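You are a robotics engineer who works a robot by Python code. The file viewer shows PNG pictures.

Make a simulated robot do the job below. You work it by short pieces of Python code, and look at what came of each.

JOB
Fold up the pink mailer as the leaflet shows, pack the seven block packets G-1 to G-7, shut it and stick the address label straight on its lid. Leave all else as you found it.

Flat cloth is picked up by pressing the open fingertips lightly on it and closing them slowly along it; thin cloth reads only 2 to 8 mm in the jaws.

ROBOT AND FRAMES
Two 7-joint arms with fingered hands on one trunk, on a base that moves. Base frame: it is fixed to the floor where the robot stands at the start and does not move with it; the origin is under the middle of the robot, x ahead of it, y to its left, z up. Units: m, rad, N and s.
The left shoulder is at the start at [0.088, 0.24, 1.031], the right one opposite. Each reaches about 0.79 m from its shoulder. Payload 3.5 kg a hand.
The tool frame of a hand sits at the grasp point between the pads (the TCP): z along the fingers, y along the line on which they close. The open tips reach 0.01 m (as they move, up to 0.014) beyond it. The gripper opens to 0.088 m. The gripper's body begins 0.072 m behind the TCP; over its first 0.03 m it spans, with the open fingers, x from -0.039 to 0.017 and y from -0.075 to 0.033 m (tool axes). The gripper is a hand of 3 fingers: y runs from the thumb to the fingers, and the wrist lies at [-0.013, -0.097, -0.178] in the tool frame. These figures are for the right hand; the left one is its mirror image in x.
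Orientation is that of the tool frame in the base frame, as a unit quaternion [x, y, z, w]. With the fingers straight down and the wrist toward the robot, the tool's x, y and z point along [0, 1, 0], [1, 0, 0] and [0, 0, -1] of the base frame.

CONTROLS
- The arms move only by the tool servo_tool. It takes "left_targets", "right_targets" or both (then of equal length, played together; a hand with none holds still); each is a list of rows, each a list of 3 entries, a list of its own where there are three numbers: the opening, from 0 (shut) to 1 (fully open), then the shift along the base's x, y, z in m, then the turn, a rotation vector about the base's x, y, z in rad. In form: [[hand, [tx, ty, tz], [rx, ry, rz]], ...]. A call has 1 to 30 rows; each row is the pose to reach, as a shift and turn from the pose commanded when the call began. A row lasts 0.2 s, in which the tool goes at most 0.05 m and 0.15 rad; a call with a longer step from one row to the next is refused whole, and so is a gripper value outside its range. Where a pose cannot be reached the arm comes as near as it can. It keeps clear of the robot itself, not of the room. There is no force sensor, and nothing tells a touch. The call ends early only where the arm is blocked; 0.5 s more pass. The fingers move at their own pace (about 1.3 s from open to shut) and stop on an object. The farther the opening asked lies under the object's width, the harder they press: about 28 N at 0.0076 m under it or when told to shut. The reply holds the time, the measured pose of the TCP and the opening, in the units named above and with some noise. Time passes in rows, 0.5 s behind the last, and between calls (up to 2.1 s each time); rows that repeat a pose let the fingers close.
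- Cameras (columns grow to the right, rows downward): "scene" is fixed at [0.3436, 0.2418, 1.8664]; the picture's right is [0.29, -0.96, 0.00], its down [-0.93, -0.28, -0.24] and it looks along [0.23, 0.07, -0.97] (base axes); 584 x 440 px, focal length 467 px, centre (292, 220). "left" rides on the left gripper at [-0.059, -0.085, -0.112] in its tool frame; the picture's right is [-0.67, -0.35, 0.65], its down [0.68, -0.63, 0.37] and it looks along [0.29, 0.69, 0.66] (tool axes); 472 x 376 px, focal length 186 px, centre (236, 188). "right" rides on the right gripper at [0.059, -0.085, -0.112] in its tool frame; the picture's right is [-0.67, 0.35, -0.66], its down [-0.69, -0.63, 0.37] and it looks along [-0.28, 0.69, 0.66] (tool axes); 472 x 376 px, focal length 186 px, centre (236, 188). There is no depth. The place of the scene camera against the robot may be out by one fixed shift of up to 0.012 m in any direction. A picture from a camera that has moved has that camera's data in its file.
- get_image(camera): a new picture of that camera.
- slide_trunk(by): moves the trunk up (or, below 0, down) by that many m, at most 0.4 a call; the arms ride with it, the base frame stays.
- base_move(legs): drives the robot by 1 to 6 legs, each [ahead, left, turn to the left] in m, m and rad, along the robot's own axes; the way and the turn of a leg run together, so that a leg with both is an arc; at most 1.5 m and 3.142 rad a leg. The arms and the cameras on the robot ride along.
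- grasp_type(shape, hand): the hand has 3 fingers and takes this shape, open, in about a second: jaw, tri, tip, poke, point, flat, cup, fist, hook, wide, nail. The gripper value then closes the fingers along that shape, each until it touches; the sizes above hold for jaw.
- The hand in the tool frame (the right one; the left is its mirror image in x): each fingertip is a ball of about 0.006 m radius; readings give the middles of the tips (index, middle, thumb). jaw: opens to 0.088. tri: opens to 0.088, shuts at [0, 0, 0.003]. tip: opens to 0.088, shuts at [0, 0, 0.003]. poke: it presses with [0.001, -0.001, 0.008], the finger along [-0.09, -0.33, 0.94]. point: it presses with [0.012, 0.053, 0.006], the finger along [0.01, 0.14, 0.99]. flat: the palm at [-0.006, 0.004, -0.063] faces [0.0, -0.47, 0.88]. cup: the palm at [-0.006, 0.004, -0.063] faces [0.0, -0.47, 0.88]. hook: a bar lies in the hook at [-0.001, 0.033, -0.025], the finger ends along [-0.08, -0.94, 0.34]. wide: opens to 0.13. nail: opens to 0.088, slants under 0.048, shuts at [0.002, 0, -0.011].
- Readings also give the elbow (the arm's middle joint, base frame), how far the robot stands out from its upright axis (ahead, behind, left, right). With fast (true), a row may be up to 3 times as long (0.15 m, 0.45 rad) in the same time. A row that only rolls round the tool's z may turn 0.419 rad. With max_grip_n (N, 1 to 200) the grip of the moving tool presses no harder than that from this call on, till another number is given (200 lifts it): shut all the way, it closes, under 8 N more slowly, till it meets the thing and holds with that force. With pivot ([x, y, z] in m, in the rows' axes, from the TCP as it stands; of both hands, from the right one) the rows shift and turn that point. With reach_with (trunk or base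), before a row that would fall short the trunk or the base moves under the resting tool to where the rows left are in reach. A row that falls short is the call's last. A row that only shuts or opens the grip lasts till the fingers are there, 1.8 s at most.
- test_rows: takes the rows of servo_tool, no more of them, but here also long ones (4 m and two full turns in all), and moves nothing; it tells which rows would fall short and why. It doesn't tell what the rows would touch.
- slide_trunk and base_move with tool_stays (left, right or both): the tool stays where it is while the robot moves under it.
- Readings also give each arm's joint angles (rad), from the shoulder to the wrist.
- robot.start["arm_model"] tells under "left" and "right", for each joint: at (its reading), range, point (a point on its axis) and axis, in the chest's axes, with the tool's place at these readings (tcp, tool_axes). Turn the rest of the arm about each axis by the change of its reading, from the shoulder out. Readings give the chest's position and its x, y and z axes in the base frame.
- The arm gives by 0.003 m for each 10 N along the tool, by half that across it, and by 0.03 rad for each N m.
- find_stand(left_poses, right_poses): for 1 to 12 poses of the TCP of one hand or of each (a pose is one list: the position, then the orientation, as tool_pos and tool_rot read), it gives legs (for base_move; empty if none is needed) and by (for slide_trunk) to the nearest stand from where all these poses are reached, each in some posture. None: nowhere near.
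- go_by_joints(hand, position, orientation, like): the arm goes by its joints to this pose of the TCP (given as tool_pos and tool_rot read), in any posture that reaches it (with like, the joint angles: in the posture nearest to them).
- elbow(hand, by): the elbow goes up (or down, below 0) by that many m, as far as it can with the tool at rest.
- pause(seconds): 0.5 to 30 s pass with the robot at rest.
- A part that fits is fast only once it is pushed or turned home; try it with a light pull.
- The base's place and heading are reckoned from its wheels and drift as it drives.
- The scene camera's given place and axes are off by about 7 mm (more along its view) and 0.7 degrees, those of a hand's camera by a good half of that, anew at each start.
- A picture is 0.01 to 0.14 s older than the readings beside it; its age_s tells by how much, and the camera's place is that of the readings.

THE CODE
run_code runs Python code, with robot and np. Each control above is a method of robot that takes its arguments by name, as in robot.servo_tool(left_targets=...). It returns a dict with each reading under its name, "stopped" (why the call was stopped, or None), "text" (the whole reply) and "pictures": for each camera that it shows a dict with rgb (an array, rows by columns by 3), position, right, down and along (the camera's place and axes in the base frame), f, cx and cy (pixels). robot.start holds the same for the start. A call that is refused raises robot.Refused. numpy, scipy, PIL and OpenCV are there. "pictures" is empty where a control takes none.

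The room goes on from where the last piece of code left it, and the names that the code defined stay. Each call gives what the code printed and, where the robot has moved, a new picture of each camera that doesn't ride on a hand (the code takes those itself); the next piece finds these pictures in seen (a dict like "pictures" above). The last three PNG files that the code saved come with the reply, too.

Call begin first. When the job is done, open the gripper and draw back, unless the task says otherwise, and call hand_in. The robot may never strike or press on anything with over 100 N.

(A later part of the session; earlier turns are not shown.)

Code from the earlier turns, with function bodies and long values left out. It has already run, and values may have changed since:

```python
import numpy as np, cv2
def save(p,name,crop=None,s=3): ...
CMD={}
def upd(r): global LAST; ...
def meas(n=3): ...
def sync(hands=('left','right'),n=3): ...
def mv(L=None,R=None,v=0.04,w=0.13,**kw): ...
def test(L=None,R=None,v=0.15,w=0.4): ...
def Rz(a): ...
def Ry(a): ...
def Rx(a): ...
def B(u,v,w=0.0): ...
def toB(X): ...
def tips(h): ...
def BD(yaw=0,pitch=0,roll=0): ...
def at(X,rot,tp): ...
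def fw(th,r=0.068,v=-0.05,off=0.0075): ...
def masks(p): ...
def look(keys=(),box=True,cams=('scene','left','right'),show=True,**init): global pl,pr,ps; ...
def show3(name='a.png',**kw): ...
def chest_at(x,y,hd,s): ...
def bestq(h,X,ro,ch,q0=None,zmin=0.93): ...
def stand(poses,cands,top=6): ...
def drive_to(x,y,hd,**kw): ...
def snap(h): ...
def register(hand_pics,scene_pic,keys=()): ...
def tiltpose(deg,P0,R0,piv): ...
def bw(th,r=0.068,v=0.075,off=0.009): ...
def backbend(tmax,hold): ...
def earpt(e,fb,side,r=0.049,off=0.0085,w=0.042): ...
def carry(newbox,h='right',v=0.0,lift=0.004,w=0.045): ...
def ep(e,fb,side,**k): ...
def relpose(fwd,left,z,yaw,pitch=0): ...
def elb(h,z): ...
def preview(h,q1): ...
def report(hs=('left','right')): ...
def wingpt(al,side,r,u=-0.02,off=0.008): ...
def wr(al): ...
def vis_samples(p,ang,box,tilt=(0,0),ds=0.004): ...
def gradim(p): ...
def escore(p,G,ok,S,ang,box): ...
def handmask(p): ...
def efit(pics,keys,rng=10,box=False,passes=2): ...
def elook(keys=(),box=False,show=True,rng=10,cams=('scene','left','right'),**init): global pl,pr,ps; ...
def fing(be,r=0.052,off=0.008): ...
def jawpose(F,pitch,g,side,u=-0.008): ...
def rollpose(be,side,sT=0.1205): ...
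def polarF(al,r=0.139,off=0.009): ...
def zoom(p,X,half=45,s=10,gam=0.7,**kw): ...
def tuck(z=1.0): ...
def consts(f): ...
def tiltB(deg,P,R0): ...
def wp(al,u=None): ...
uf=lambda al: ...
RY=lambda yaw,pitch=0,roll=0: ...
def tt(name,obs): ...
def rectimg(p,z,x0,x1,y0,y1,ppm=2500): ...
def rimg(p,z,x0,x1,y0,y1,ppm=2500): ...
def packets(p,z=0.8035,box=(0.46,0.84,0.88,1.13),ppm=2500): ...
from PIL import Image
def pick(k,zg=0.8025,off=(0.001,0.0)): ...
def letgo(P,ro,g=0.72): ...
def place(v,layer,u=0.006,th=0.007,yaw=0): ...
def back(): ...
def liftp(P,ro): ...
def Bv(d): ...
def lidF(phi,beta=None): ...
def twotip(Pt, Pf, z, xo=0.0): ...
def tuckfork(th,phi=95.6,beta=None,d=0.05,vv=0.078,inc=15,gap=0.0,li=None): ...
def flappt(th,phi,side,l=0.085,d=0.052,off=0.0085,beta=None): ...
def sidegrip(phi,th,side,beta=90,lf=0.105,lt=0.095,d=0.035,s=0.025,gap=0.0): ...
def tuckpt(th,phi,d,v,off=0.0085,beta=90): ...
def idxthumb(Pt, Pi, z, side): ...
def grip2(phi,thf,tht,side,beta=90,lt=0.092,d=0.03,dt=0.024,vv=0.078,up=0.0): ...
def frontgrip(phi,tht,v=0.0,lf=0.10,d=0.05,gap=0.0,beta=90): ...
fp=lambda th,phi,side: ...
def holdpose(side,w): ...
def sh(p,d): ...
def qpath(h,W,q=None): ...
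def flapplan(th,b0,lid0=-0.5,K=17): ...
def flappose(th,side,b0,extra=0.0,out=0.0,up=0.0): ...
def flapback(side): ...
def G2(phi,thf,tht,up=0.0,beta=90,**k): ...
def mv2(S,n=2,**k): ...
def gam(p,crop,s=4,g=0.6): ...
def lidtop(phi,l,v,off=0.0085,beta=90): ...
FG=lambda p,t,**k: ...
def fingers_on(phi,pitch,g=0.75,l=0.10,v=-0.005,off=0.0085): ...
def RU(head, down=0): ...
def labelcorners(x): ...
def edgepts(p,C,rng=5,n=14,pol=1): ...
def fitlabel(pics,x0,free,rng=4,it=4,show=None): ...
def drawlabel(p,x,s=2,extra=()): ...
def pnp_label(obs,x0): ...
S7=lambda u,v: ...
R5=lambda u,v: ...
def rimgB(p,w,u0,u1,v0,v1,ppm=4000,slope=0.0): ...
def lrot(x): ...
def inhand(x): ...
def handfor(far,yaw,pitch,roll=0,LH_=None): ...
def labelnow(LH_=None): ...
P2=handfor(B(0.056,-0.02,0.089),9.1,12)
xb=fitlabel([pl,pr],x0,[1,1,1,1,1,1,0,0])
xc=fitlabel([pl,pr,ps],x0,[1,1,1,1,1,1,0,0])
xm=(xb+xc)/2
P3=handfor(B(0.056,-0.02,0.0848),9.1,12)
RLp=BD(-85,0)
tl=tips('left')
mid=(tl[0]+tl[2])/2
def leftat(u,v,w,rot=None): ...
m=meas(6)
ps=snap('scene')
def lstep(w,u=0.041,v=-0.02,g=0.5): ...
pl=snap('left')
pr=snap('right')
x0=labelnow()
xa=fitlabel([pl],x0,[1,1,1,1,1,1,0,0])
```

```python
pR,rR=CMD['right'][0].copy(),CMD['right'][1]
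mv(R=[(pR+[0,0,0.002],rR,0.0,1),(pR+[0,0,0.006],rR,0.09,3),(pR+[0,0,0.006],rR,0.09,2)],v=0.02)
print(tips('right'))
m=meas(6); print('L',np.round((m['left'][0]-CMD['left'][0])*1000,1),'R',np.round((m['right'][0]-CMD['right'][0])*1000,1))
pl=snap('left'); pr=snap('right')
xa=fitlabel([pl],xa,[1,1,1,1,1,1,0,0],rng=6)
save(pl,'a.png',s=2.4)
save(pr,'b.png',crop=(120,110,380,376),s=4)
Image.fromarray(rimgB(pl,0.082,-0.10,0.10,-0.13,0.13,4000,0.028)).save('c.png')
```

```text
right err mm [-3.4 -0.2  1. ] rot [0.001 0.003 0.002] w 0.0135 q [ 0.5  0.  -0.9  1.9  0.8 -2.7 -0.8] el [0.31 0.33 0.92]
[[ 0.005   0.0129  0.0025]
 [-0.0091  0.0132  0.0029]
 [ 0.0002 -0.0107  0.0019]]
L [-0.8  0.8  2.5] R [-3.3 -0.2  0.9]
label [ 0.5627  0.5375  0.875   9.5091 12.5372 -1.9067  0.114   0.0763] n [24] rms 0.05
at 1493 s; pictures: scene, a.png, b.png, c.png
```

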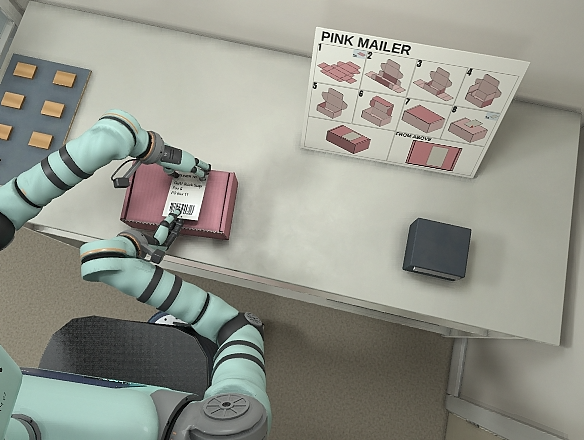

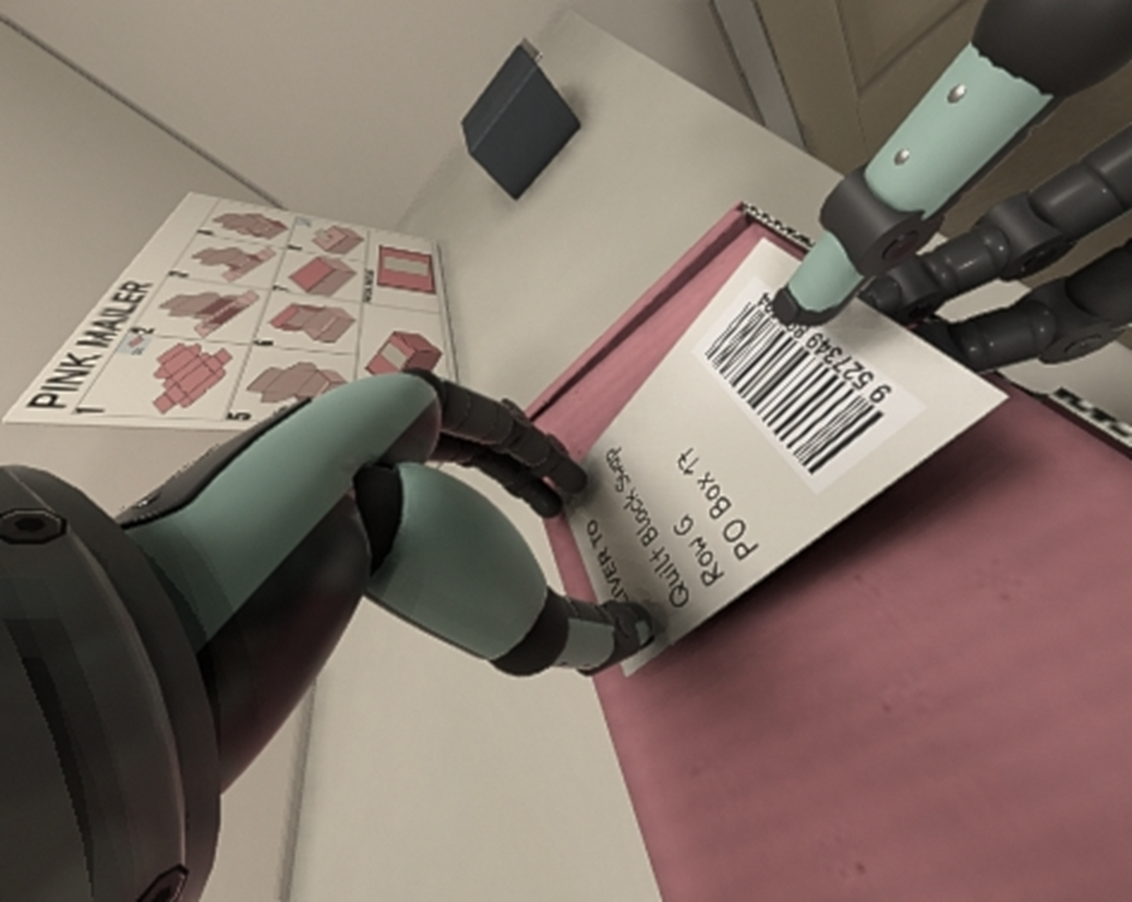

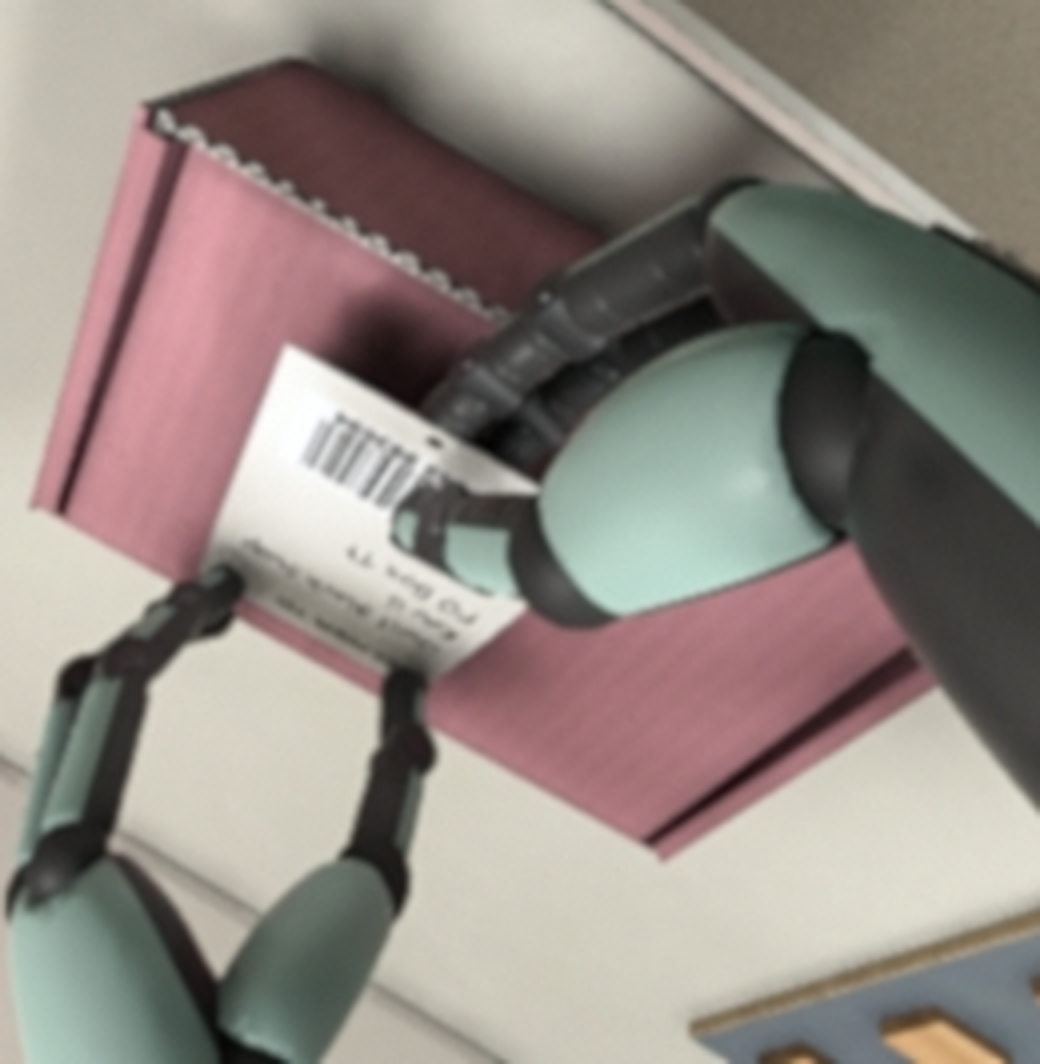

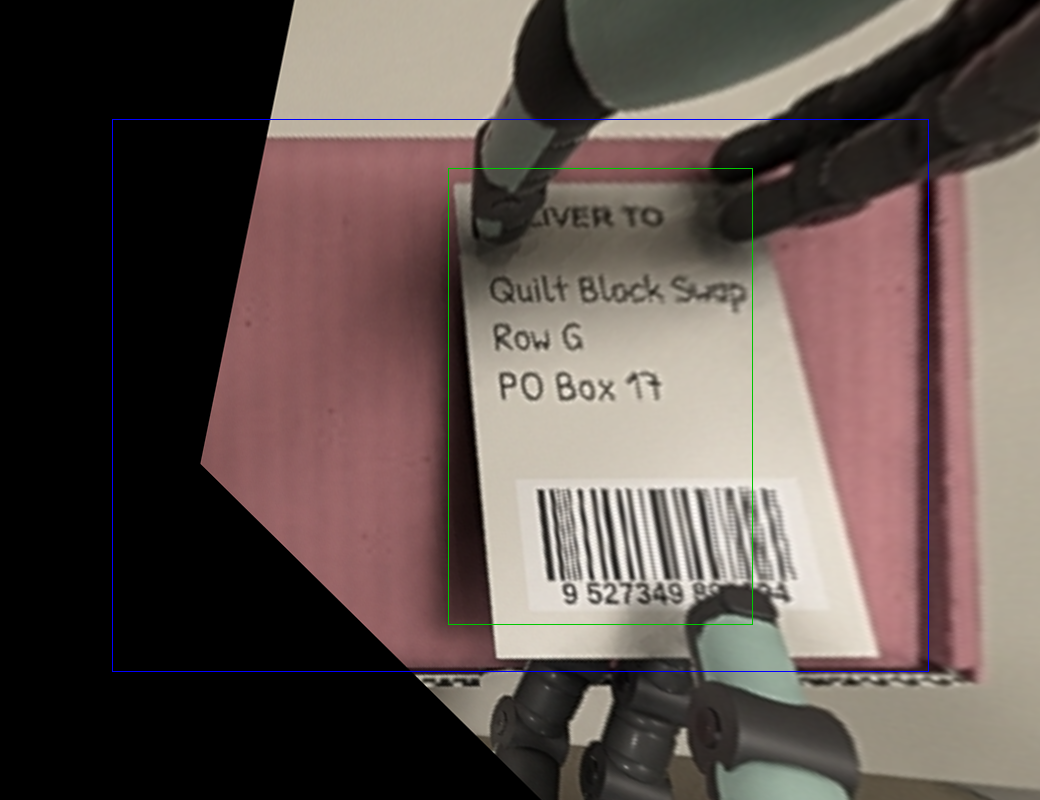

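```python
pR=CMD['right'][0].copy()
mv(L=[(leftat(0.041,-0.02,0.0882),RLp,0.5,4)],R=[(pR+Bv([-0.008,0,0]),rR,0.09,4)],v=0.02,quiet=True)
m=meas(4); print('L',np.round((m['left'][0]-CMD['left'][0])*1000,1),'R',np.round((m['right'][0]-CMD['right'][0])*1000,1))
pl=snap('left'); pr=snap('right')
xa=fitlabel([pl],xa,[1,1,1,1,1,1,0,0],rng=6)
save(pl,'a.png',s=2.4)
save(pr,'b.png',crop=(120,110,380,376),s=4)
Image.fromarray(rimgB(pl,0.082,-0.10,0.10,-0.13,0.13,4000,0.028)).save('c.png')
```

```text
L [-0.2  0.1  2.8] R [-2. -1.  2.]
label [ 0.5631  0.5382  0.8763 10.0137 11.5474 -0.4416  0.114   0.0763] n [27] rms 0.25
at 1497 s; pictures: scene, a.png, b.png, c.png
```

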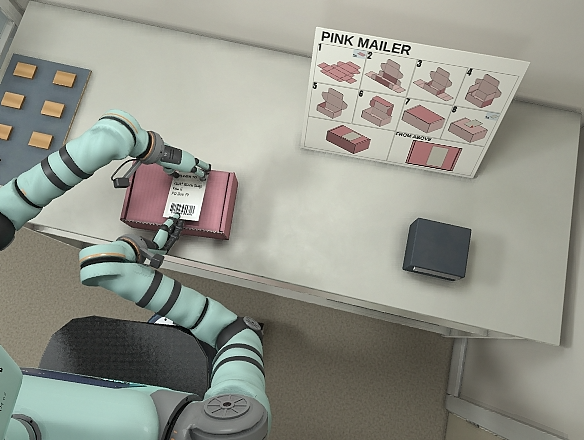

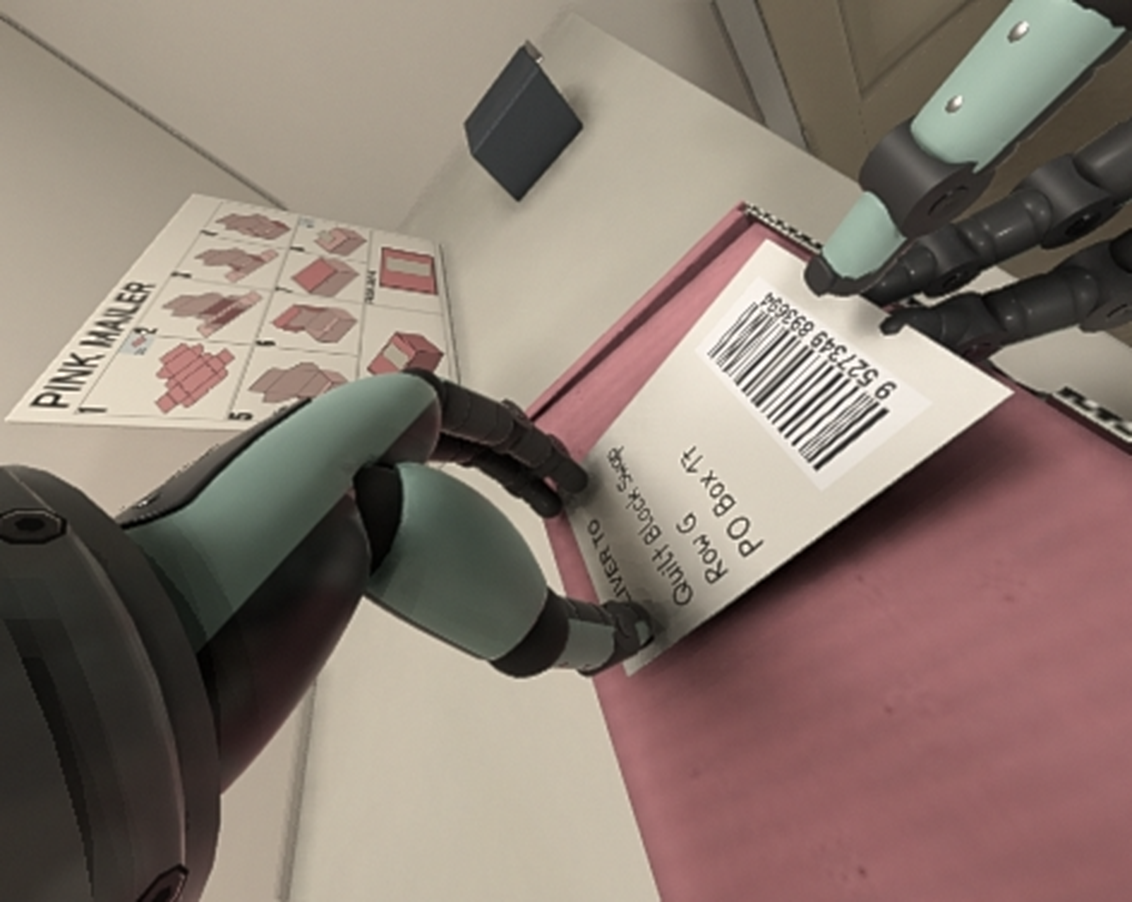

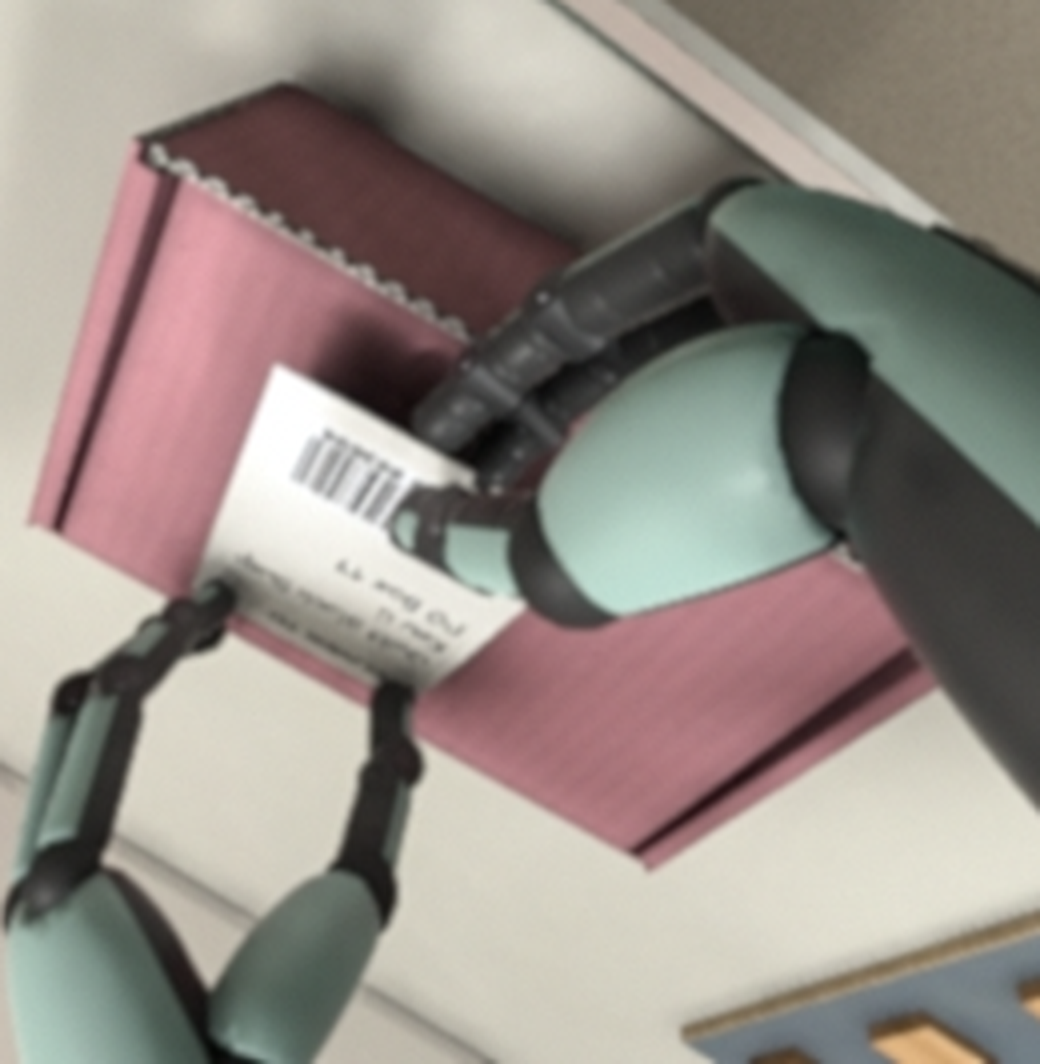

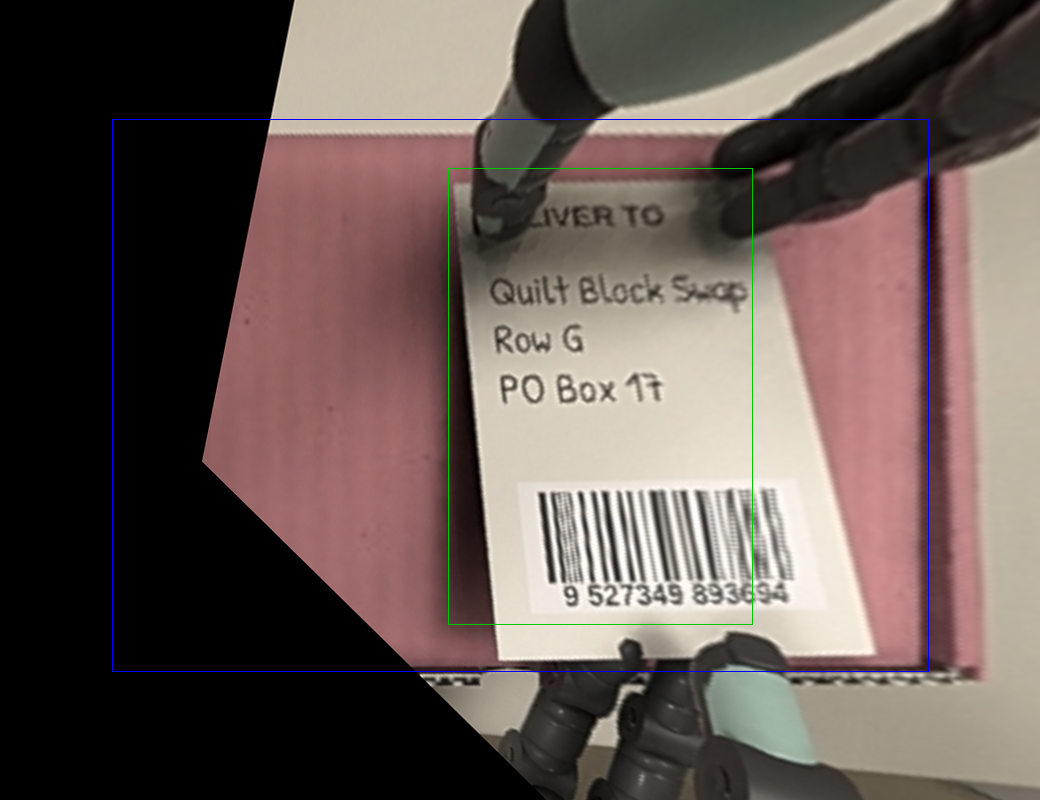

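```python
pR=CMD['right'][0].copy()
mv(L=[(leftat(0.041,-0.02,0.0876),RLp,0.5,4)],R=[(pR+Bv([-0.003,0.002,-0.001]),rR,0.09,2),(pR+Bv([-0.012,0.004,-0.001]),rR,0.09,3),(pR+Bv([-0.028,0.004,0.002]),rR,0.09,3)],v=0.02,quiet=True)
m=meas(4); print('L',np.round((m['left'][0]-CMD['left'][0])*1000,1),'R',np.round((m['right'][0]-CMD['right'][0])*1000,1))
pl=snap('left'); pr=snap('right')
xf=np.r_[B(-0.003,-0.021,0.082),9.5,-1.6,0,0.114,0.0763]
xf=fitlabel([pl],xf,[1,1,0,1,0,0,0,0],rng=8)
save(pl,'a.png',s=2.4)
save(pr,'b.png',crop=(120,110,380,376),s=4)
Image.fromarray(rimgB(pl,0.082,-0.10,0.10,-0.13,0.13,4000,0.028)).save('c.png')
```

```text
L [ 0.4 -0.6 -0.1] R [-1.9 -0.3  1.5]
label [ 0.56    0.5401  0.8655  9.3656 -1.6     0.      0.114   0.0763] n [33] rms 0.7
at 1501 s; pictures: scene, a.png, b.png, c.png
```

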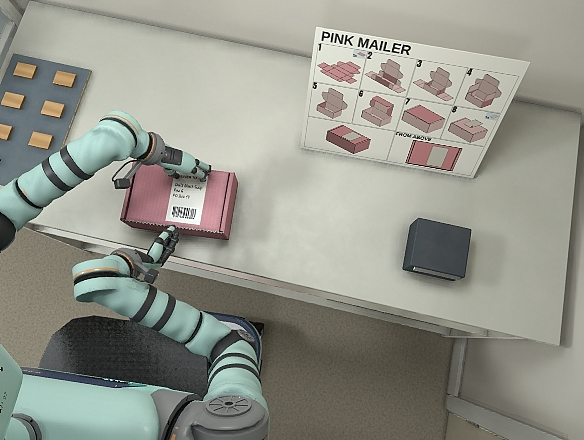

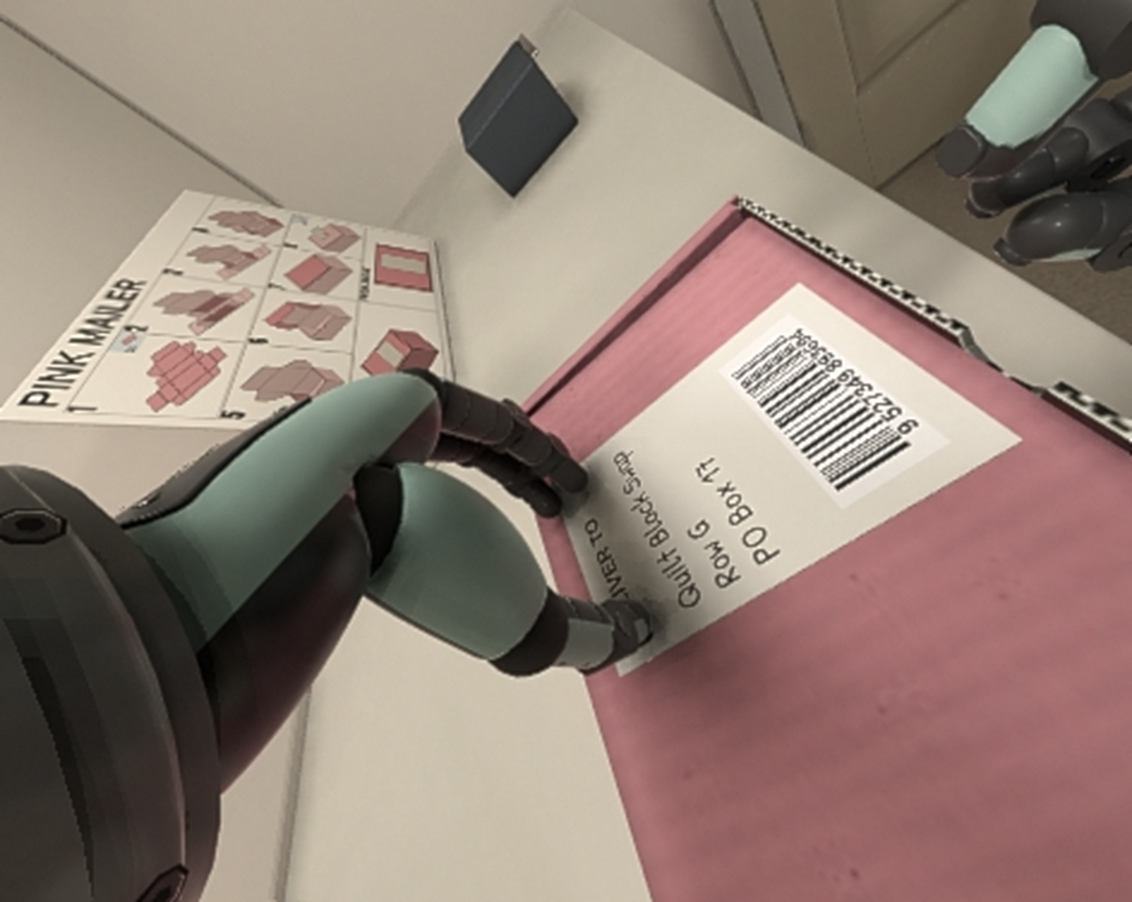

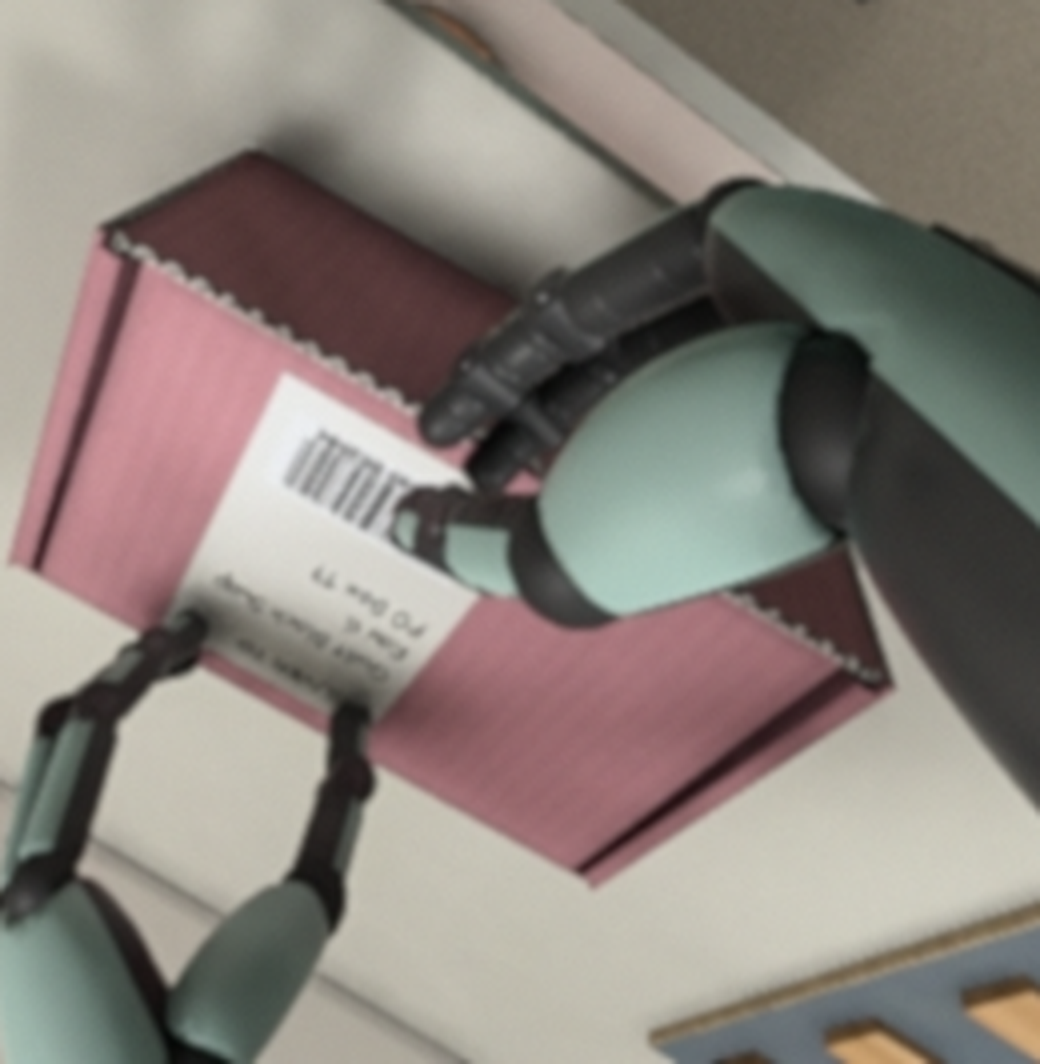

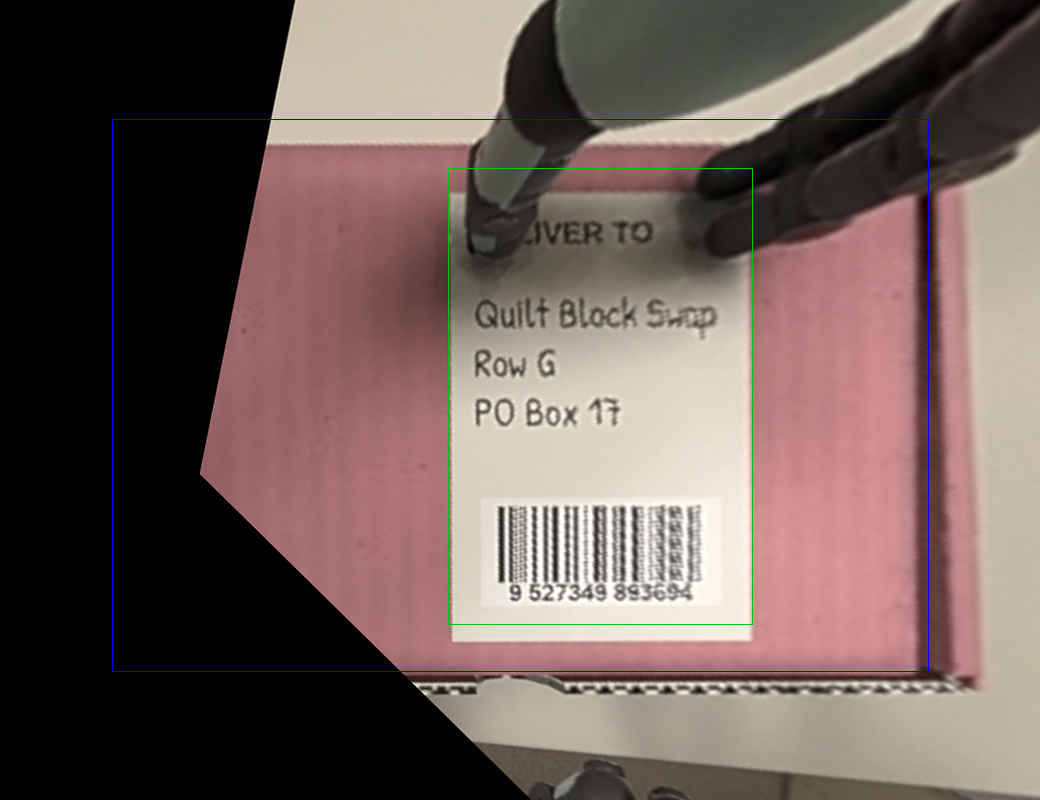

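```python
pR=CMD['right'][0].copy()
mv(R=[(pR+Bv([-0.02,0,0.02]),rR,0.09,3)],v=0.02,quiet=True,max_grip_n=200)
for w in (0.086,0.0845,0.083): lstep(w)
pl=snap('left'); pr=snap('right')
save(pl,'a.png',s=2.4)
save(pr,'b.png',crop=(100,110,380,376),s=4)
Image.fromarray(rimgB(pl,0.081,-0.10,0.10,-0.13,0.13,4000,0.02)).save('c.png')
```

```text
STOPPED: None ["right hand out of reach, approached as far as the arm can: row 2 (row 2: the arm would meet the robot's body; short by 0.005 m and 0.0 rad)"] (rows from 0 of 3)
right err mm [ 0.  -0.1  0.1] rot [ 0. -0. -0.] w 0.0087 q [ 0.3 -0.1 -1.   2.   0.7 -2.9 -0.8] el [0.26 0.34 0.91]
Traceback (most recent call last):
  File "code173", line 2, in <module>
    mv(R=[(pR+Bv([-0.02,0,0.02]),rR,0.09,3)],v=0.02,quiet=True,max_grip_n=200)
    ~~^^^^^^^^^^^^^^^^^^^^^^^^^^^^^^^^^^^^^^^^^^^^^^^^^^^^^^^^^^^^^^^^^^^^^^^^
  File "code6", line 64, in mv
    return play(interp(CMD['left'],L,v,w) if L else None, interp(CMD['right'],R,v,w) if R else None,**kw)
  File "code10", line 52, in play
    raise RuntimeError('move fell short')
RuntimeError: move fell short
at 1503 s; pictures: scene
```

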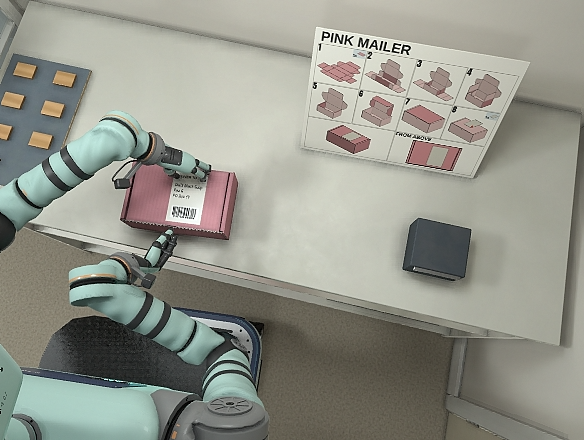

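```python
pR=CMD['right'][0].copy(); rR=CMD['right'][1]
print(toB(pR))
W=[(pR+Bv([0.005,-0.03,0.03]),rR,0.09),(pR+Bv([0.01,-0.10,0.04]),Rz(10)*rR,0.09)]
r=test(R=W)
if 'every row' in r['text']: mv(R=W,v=0.03)
for w in (0.086,0.0845,0.083): lstep(w)
pl=snap('left'); pr=snap('right')
save(pl,'a.png',s=2.4)
save(pr,'b.png',s=2.4)
Image.fromarray(rimgB(pl,0.081,-0.10,0.10,-0.13,0.13,4000,0.02)).save('c.png')
```

```text
[-0.0964594  -0.01452255  0.12213333]
2 rows: right hand would fall short: row 1 (row 1: the arm would meet the robot's body; short by 0.04 m and 0.0 rad; another posture of the arm reaches the last pose; with reach_with the robot looks for a place from which the rows are in reach)
right fingertips at the last pose, as now bent (base frame): [[0.491, 0.429, 0.936], [0.491, 0.443, 0.934], [0.496, 0.436, 0.956]]
0.086 L [-1.2 -1.3  1.1] [-0.002  0.     0.   ] R [-0.1 -0.1  0. ] [[0.0281, 0.0026], [0.0284, 0.0025], [-0.0287, 0.0015]]
0.0845 L [-1.2 -1.5  2.3] [-0.003 -0.001  0.002] R [-0.3  0.   0.1] [[0.0281, 0.0026], [0.0285, 0.0034], [-0.0282, 0.0022]]
0.083 L [-1.2 -1.3  3.6] [-0.003 -0.005  0.002] R [-0.4  0.1  0.2] [[0.0272, 0.0028], [0.0285, 0.0034], [-0.0277, 0.0015]]
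at 1515 s; pictures: scene, a.png, b.png, c.png
```

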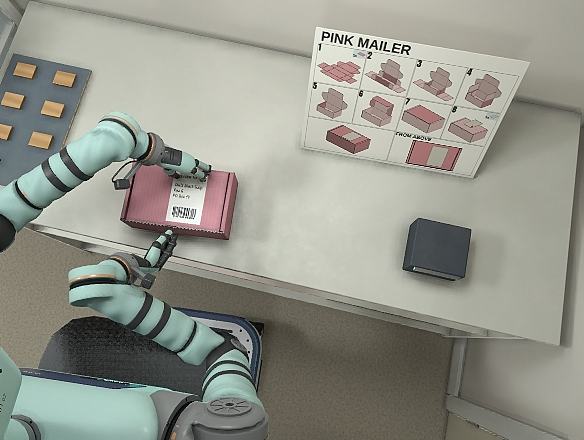

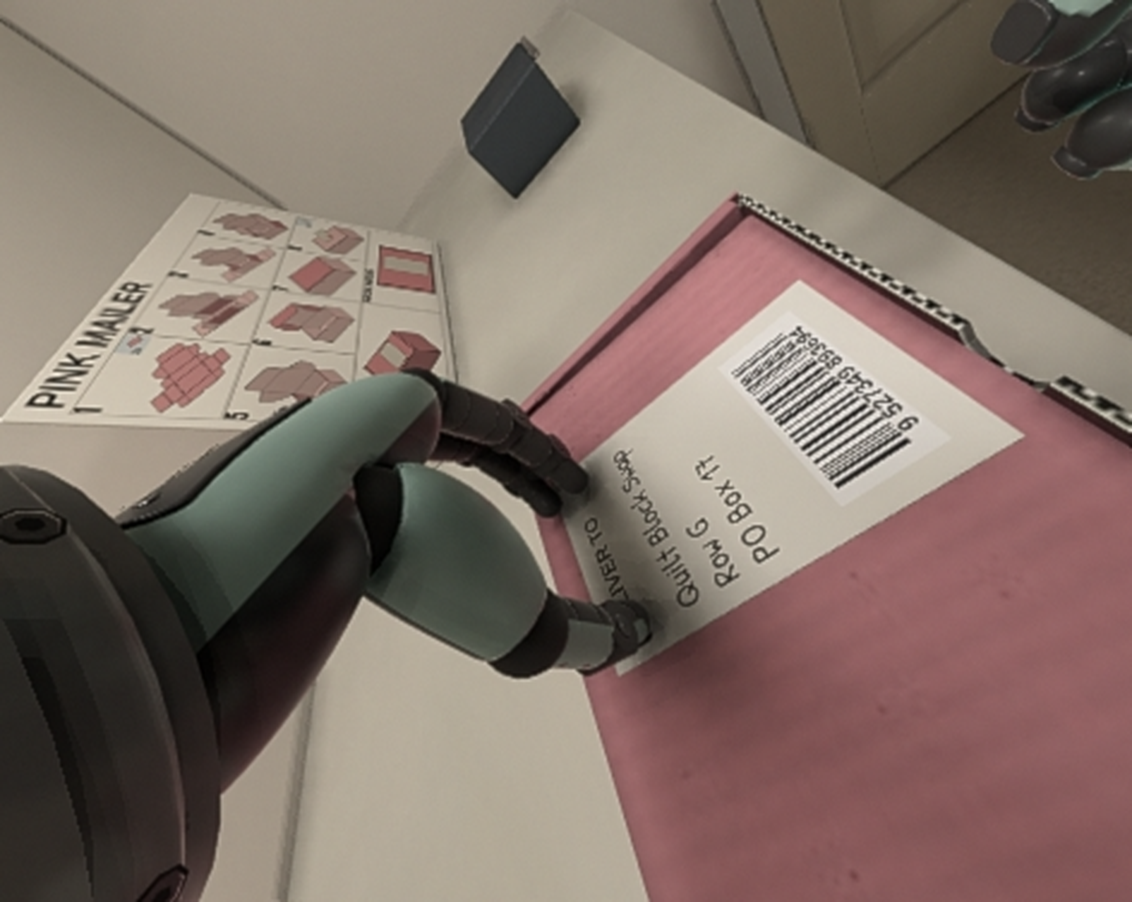

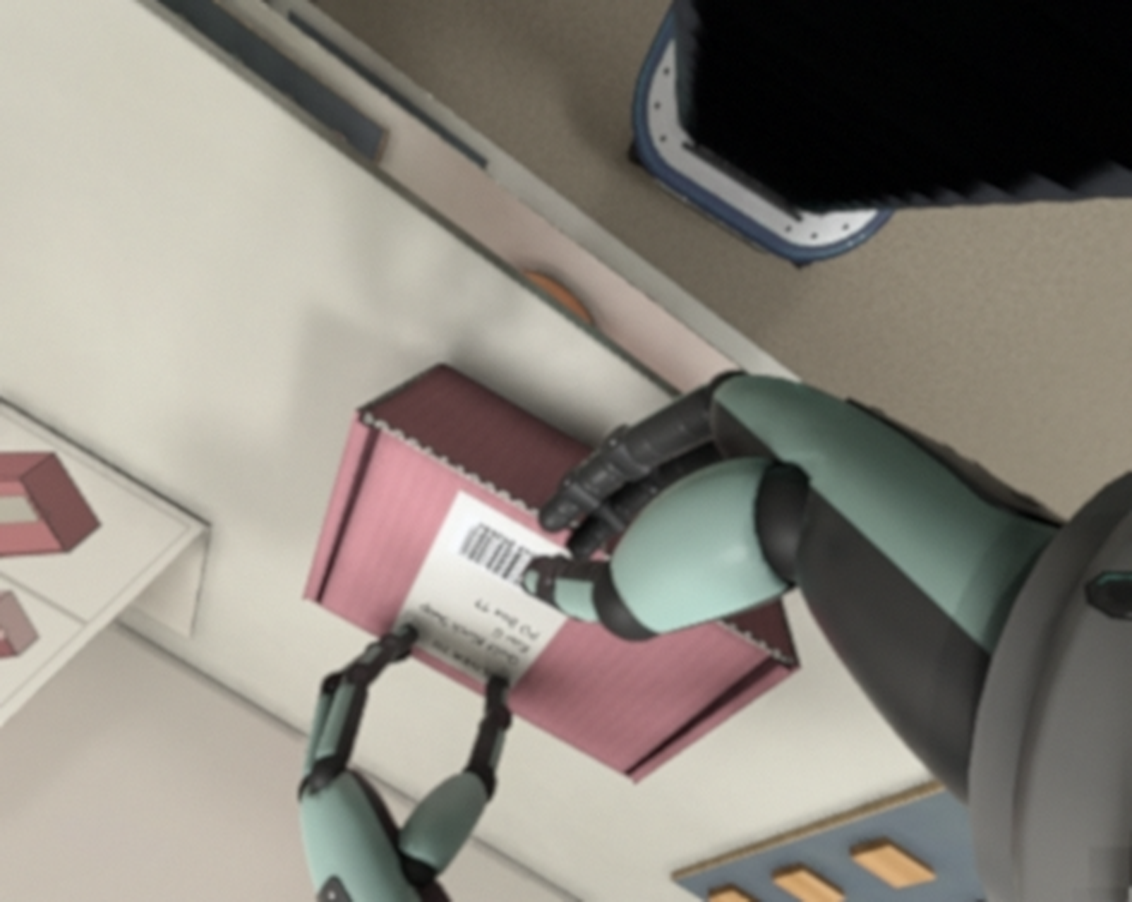

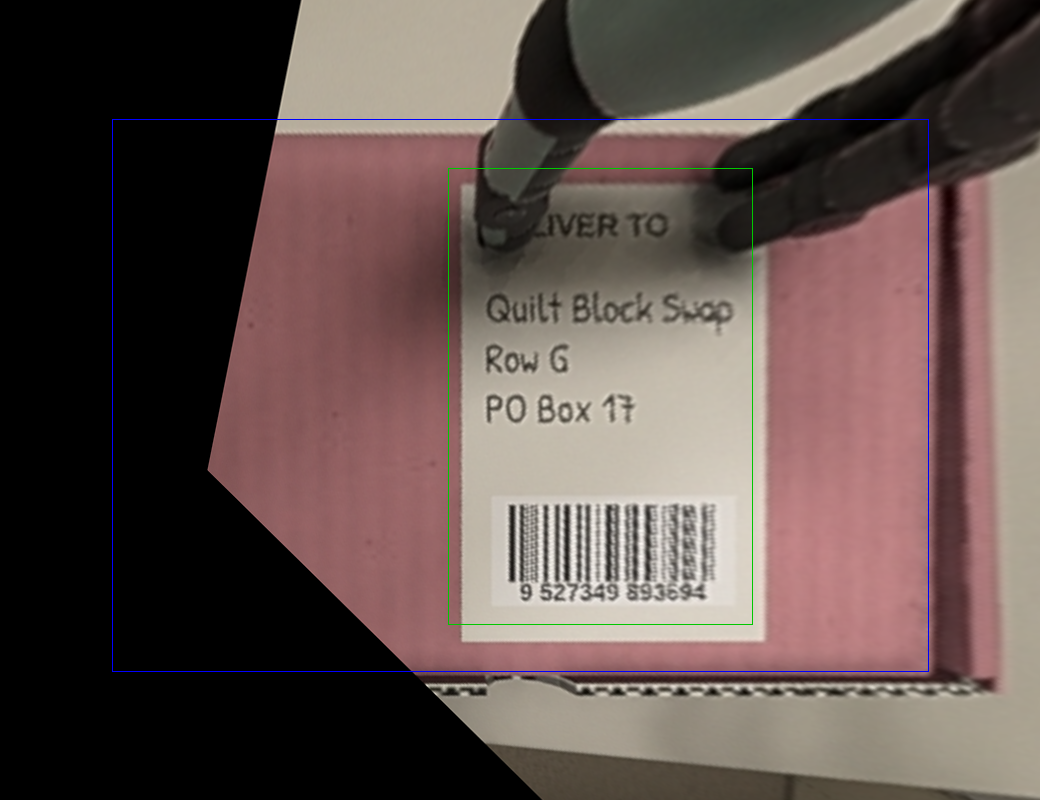

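```python
mv(L=[(leftat(0.041,-0.02,0.092),RLp,0.5,3),(leftat(0.041,-0.02,0.13),RLp,0.5),(B(0.06,0.07,0.17),BD(-80,0),0.5)],v=0.03)
robot.pause(seconds=0.6)
pl=snap('left')
xf=fitlabel([pl],xf,[1,1,1,1,1,1,0,0],rng=6); print(np.round([toB(c) for c in labelcorners(xf)],4).tolist())
save(pl,'a.png',s=2.4)
Image.fromarray(rimgB(pl,0.082,-0.10,0.10,-0.13,0.13,4000,0.028)).save('c.png')
pR=CMD['right'][0].copy(); rR=CMD['right'][1]
W=[(pR+Bv([0.04,0,0.02]),rR,0.09),(pR+Bv([0.06,-0.06,0.06]),Rz(15)*rR,0.09),(pR+Bv([0.06,-0.20,0.08]),Rz(25)*rR,0.09)]
test(R=W,v=0.06)
```

```text
left err mm [ 0.3 -1.1  0.3] rot [-0.     0.002  0.002] w 0.0451 q [ 1.   0.6 -0.6  1.5  1.8 -1.6 -0.1] el [0.36 0.89 1.06]
label [ 0.5611  0.539   0.863   9.1867 -1.8656  0.1723  0.114   0.0763] n [56] rms 0.07
[[-0.0592, -0.0602, 0.0776], [0.0547, -0.0598, 0.0813], [0.0544, 0.0165, 0.0815], [-0.0595, 0.0161, 0.0778]]
6 rows: right hand would fall short: row 1 (row 1: the arm would meet the robot's body; short by 0.043 m and 0.0 rad; another posture of the arm reaches the last pose; with reach_with the robot looks for a place from which the rows are in reach)
right fingertips at the last pose, as now bent (base frame): [[0.558, 0.338, 0.976], [0.554, 0.352, 0.974], [0.56, 0.346, 0.996]]
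at 1517 s; pictures: scene, a.png, c.png
```

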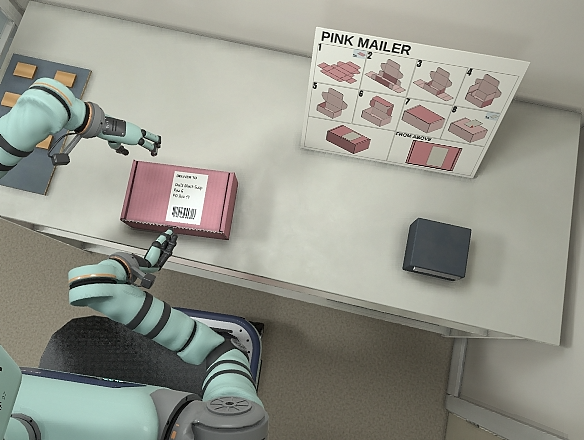

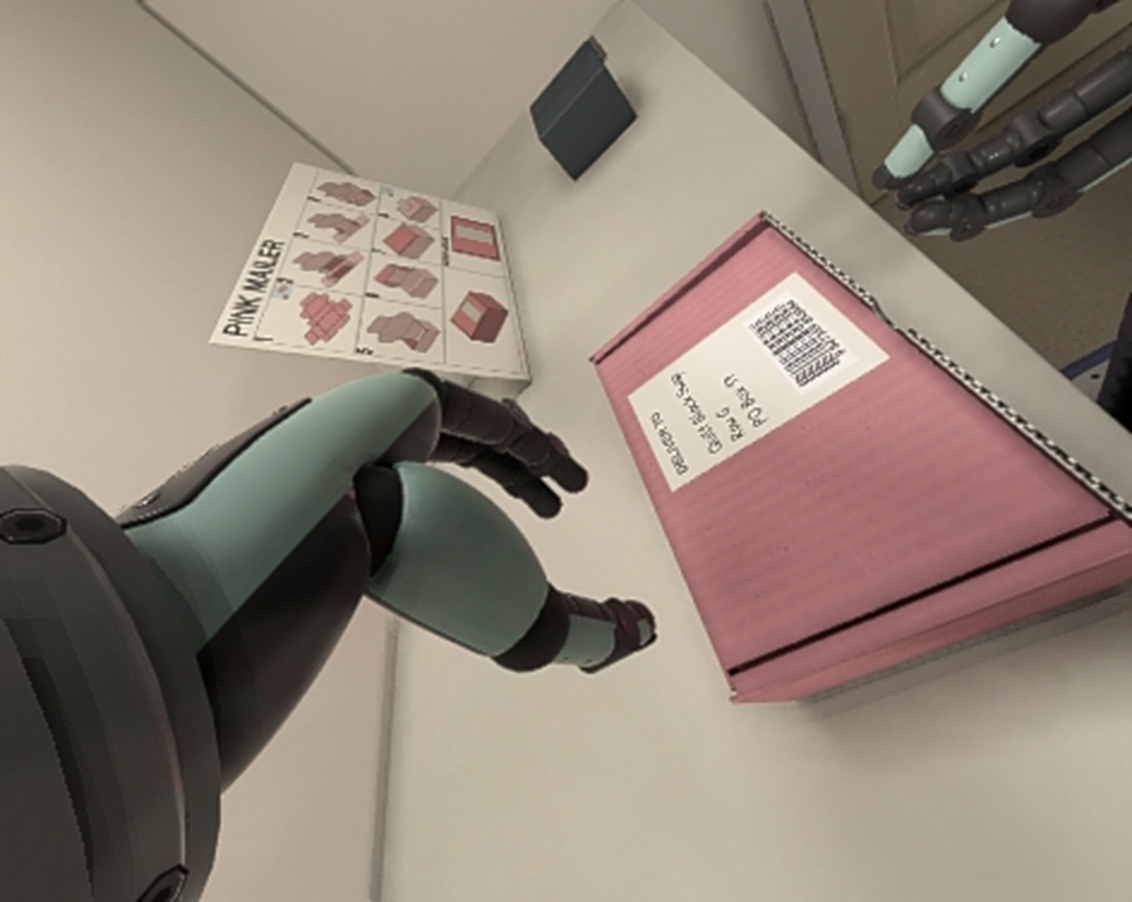

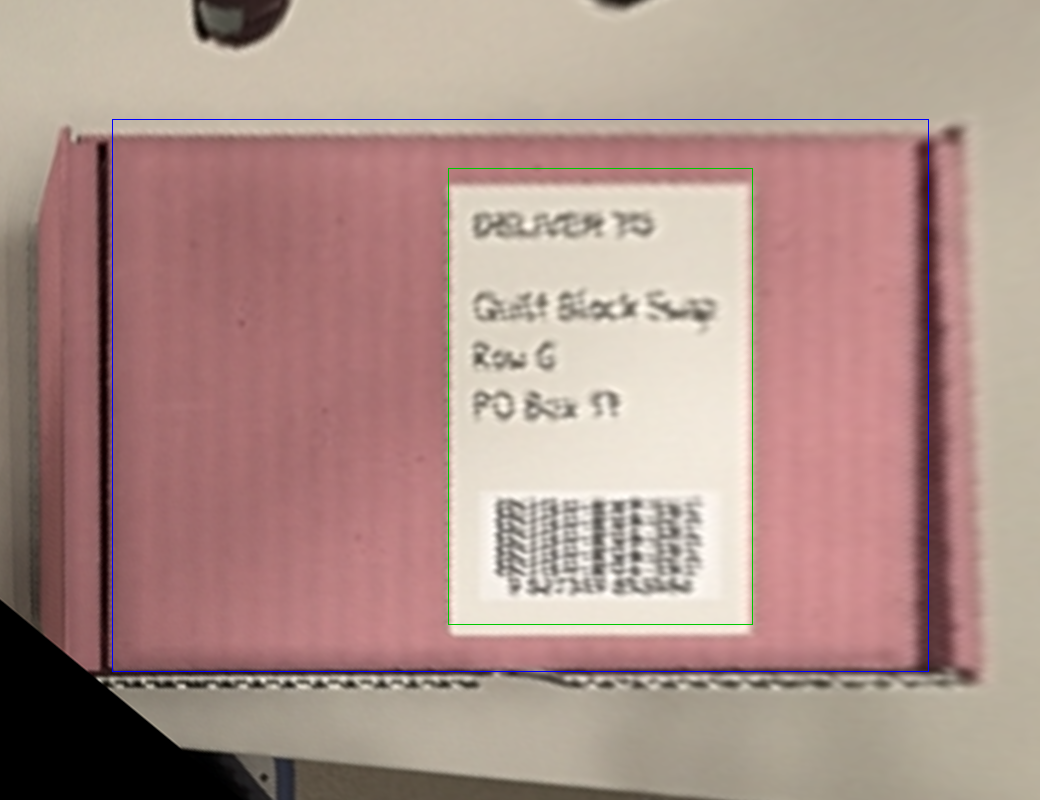

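```python
print(LAST['right_elbow'],LAST['right_joint angles'])
elb('right',0.98)
sync(('right',)); 
pR=CMD['right'][0].copy(); rR=CMD['right'][1]; print(toB(pR), CMD['right'][2])
W=[(pR+Bv([0.04,0,0.02]),rR,0.09),(pR+Bv([0.06,-0.06,0.06]),Rz(15)*rR,0.09),(pR+Bv([0.06,-0.20,0.08]),Rz(25)*rR,0.09)]
test(R=W,v=0.06)
```

```text
[0.2558, 0.3406, 0.9071] [0.333, -0.093, -0.97, 1.988, 0.714, -2.883, -0.778]
right elbow [0.2558, 0.3406, 0.9071] [0.333, -0.093, -0.972, 1.988, 0.714, -2.883, -0.778] None ['right hand out of reach, approached as far as the arm can: row 1']
[-0.09632413 -0.01430774  0.1221    ] 0.09
6 rows: right hand would fall short: row 1 (row 1: the arm would meet the robot's body; short by 0.043 m and 0.0 rad; another posture of the arm reaches the last pose; with reach_with the robot looks for a place from which the rows are in reach)
right fingertips at the last pose, as now bent (base frame): [[0.558, 0.338, 0.976], [0.554, 0.352, 0.974], [0.56, 0.346, 0.996]]
at 1519 s; pictures: scene
```

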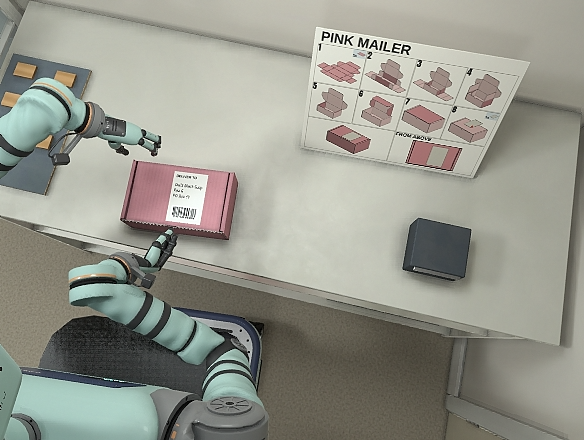

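```python
import io,contextlib
def tq(R):
    with contextlib.redirect_stdout(io.StringIO()):
        r=test(R=R,v=0.05,w=0.14)
    return r['text'].split('\n')[0][:150]
print(robot.start['arm_model']['right'] if False else [j['range'] for j in robot.start['arm_model']['right']['joints']] if 'joints' in robot.start['arm_model']['right'] else robot.start['arm_model']['right'].keys())
for name,d,rot in [('back',(0.012,0,-0.012),None),('fwd',(0.015,0,0),None),('down',(0,0,-0.01),None),('up',(0,0,0.015),None),('left',(0,0.015,0),None),('right',(0,-0.015,0),None),
   ('yaw+',(0,0,0),Rz(6)),('yaw-',(0,0,0),Rz(-6)),('pitch+',(0,0,0),Ry(6)),('pitch-',(0,0,0),Ry(-6)),('roll+',(0,0,0),Rx(6)),('roll-',(0,0,0),Rx(-6))]:
    print(name,tq([(pR+Bv(d),(rot*rR) if rot else rR,0.09)]))
```

```text
dict_keys(['at', 'range', 'point', 'axis', 'slides', 'tcp', 'tool_axes'])
back every row is in reach
fwd every row is in reach
down every row is in reach
up right hand would fall short: row 1 (row 1: the arm would meet the robot's body; short by 0.015 m and 0.0 rad; another posture of the arm reaches the l
left right hand would fall short: row 1 (row 1: the arm would meet the robot's body; short by 0.015 m and 0.0 rad; another posture of the arm reaches the l
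right every row is in reach
yaw+ every row is in reach
yaw- right hand would fall short: row 1 (row 1: the arm would meet the robot's body; short by 0.0 m and 0.105 rad; another posture of the arm reaches the l
pitch+ right hand would fall short: row 1 (row 1: the arm would meet the robot's body; short by 0.0 m and 0.105 rad; another posture of the arm reaches the l
pitch- every row is in reach
roll+ every row is in reach
roll- right hand would fall short: row 1 (row 1: the arm would meet the robot's body; short by 0.0 m and 0.105 rad; another posture of the arm reaches the l
at 1519 s; pictures: scene
```

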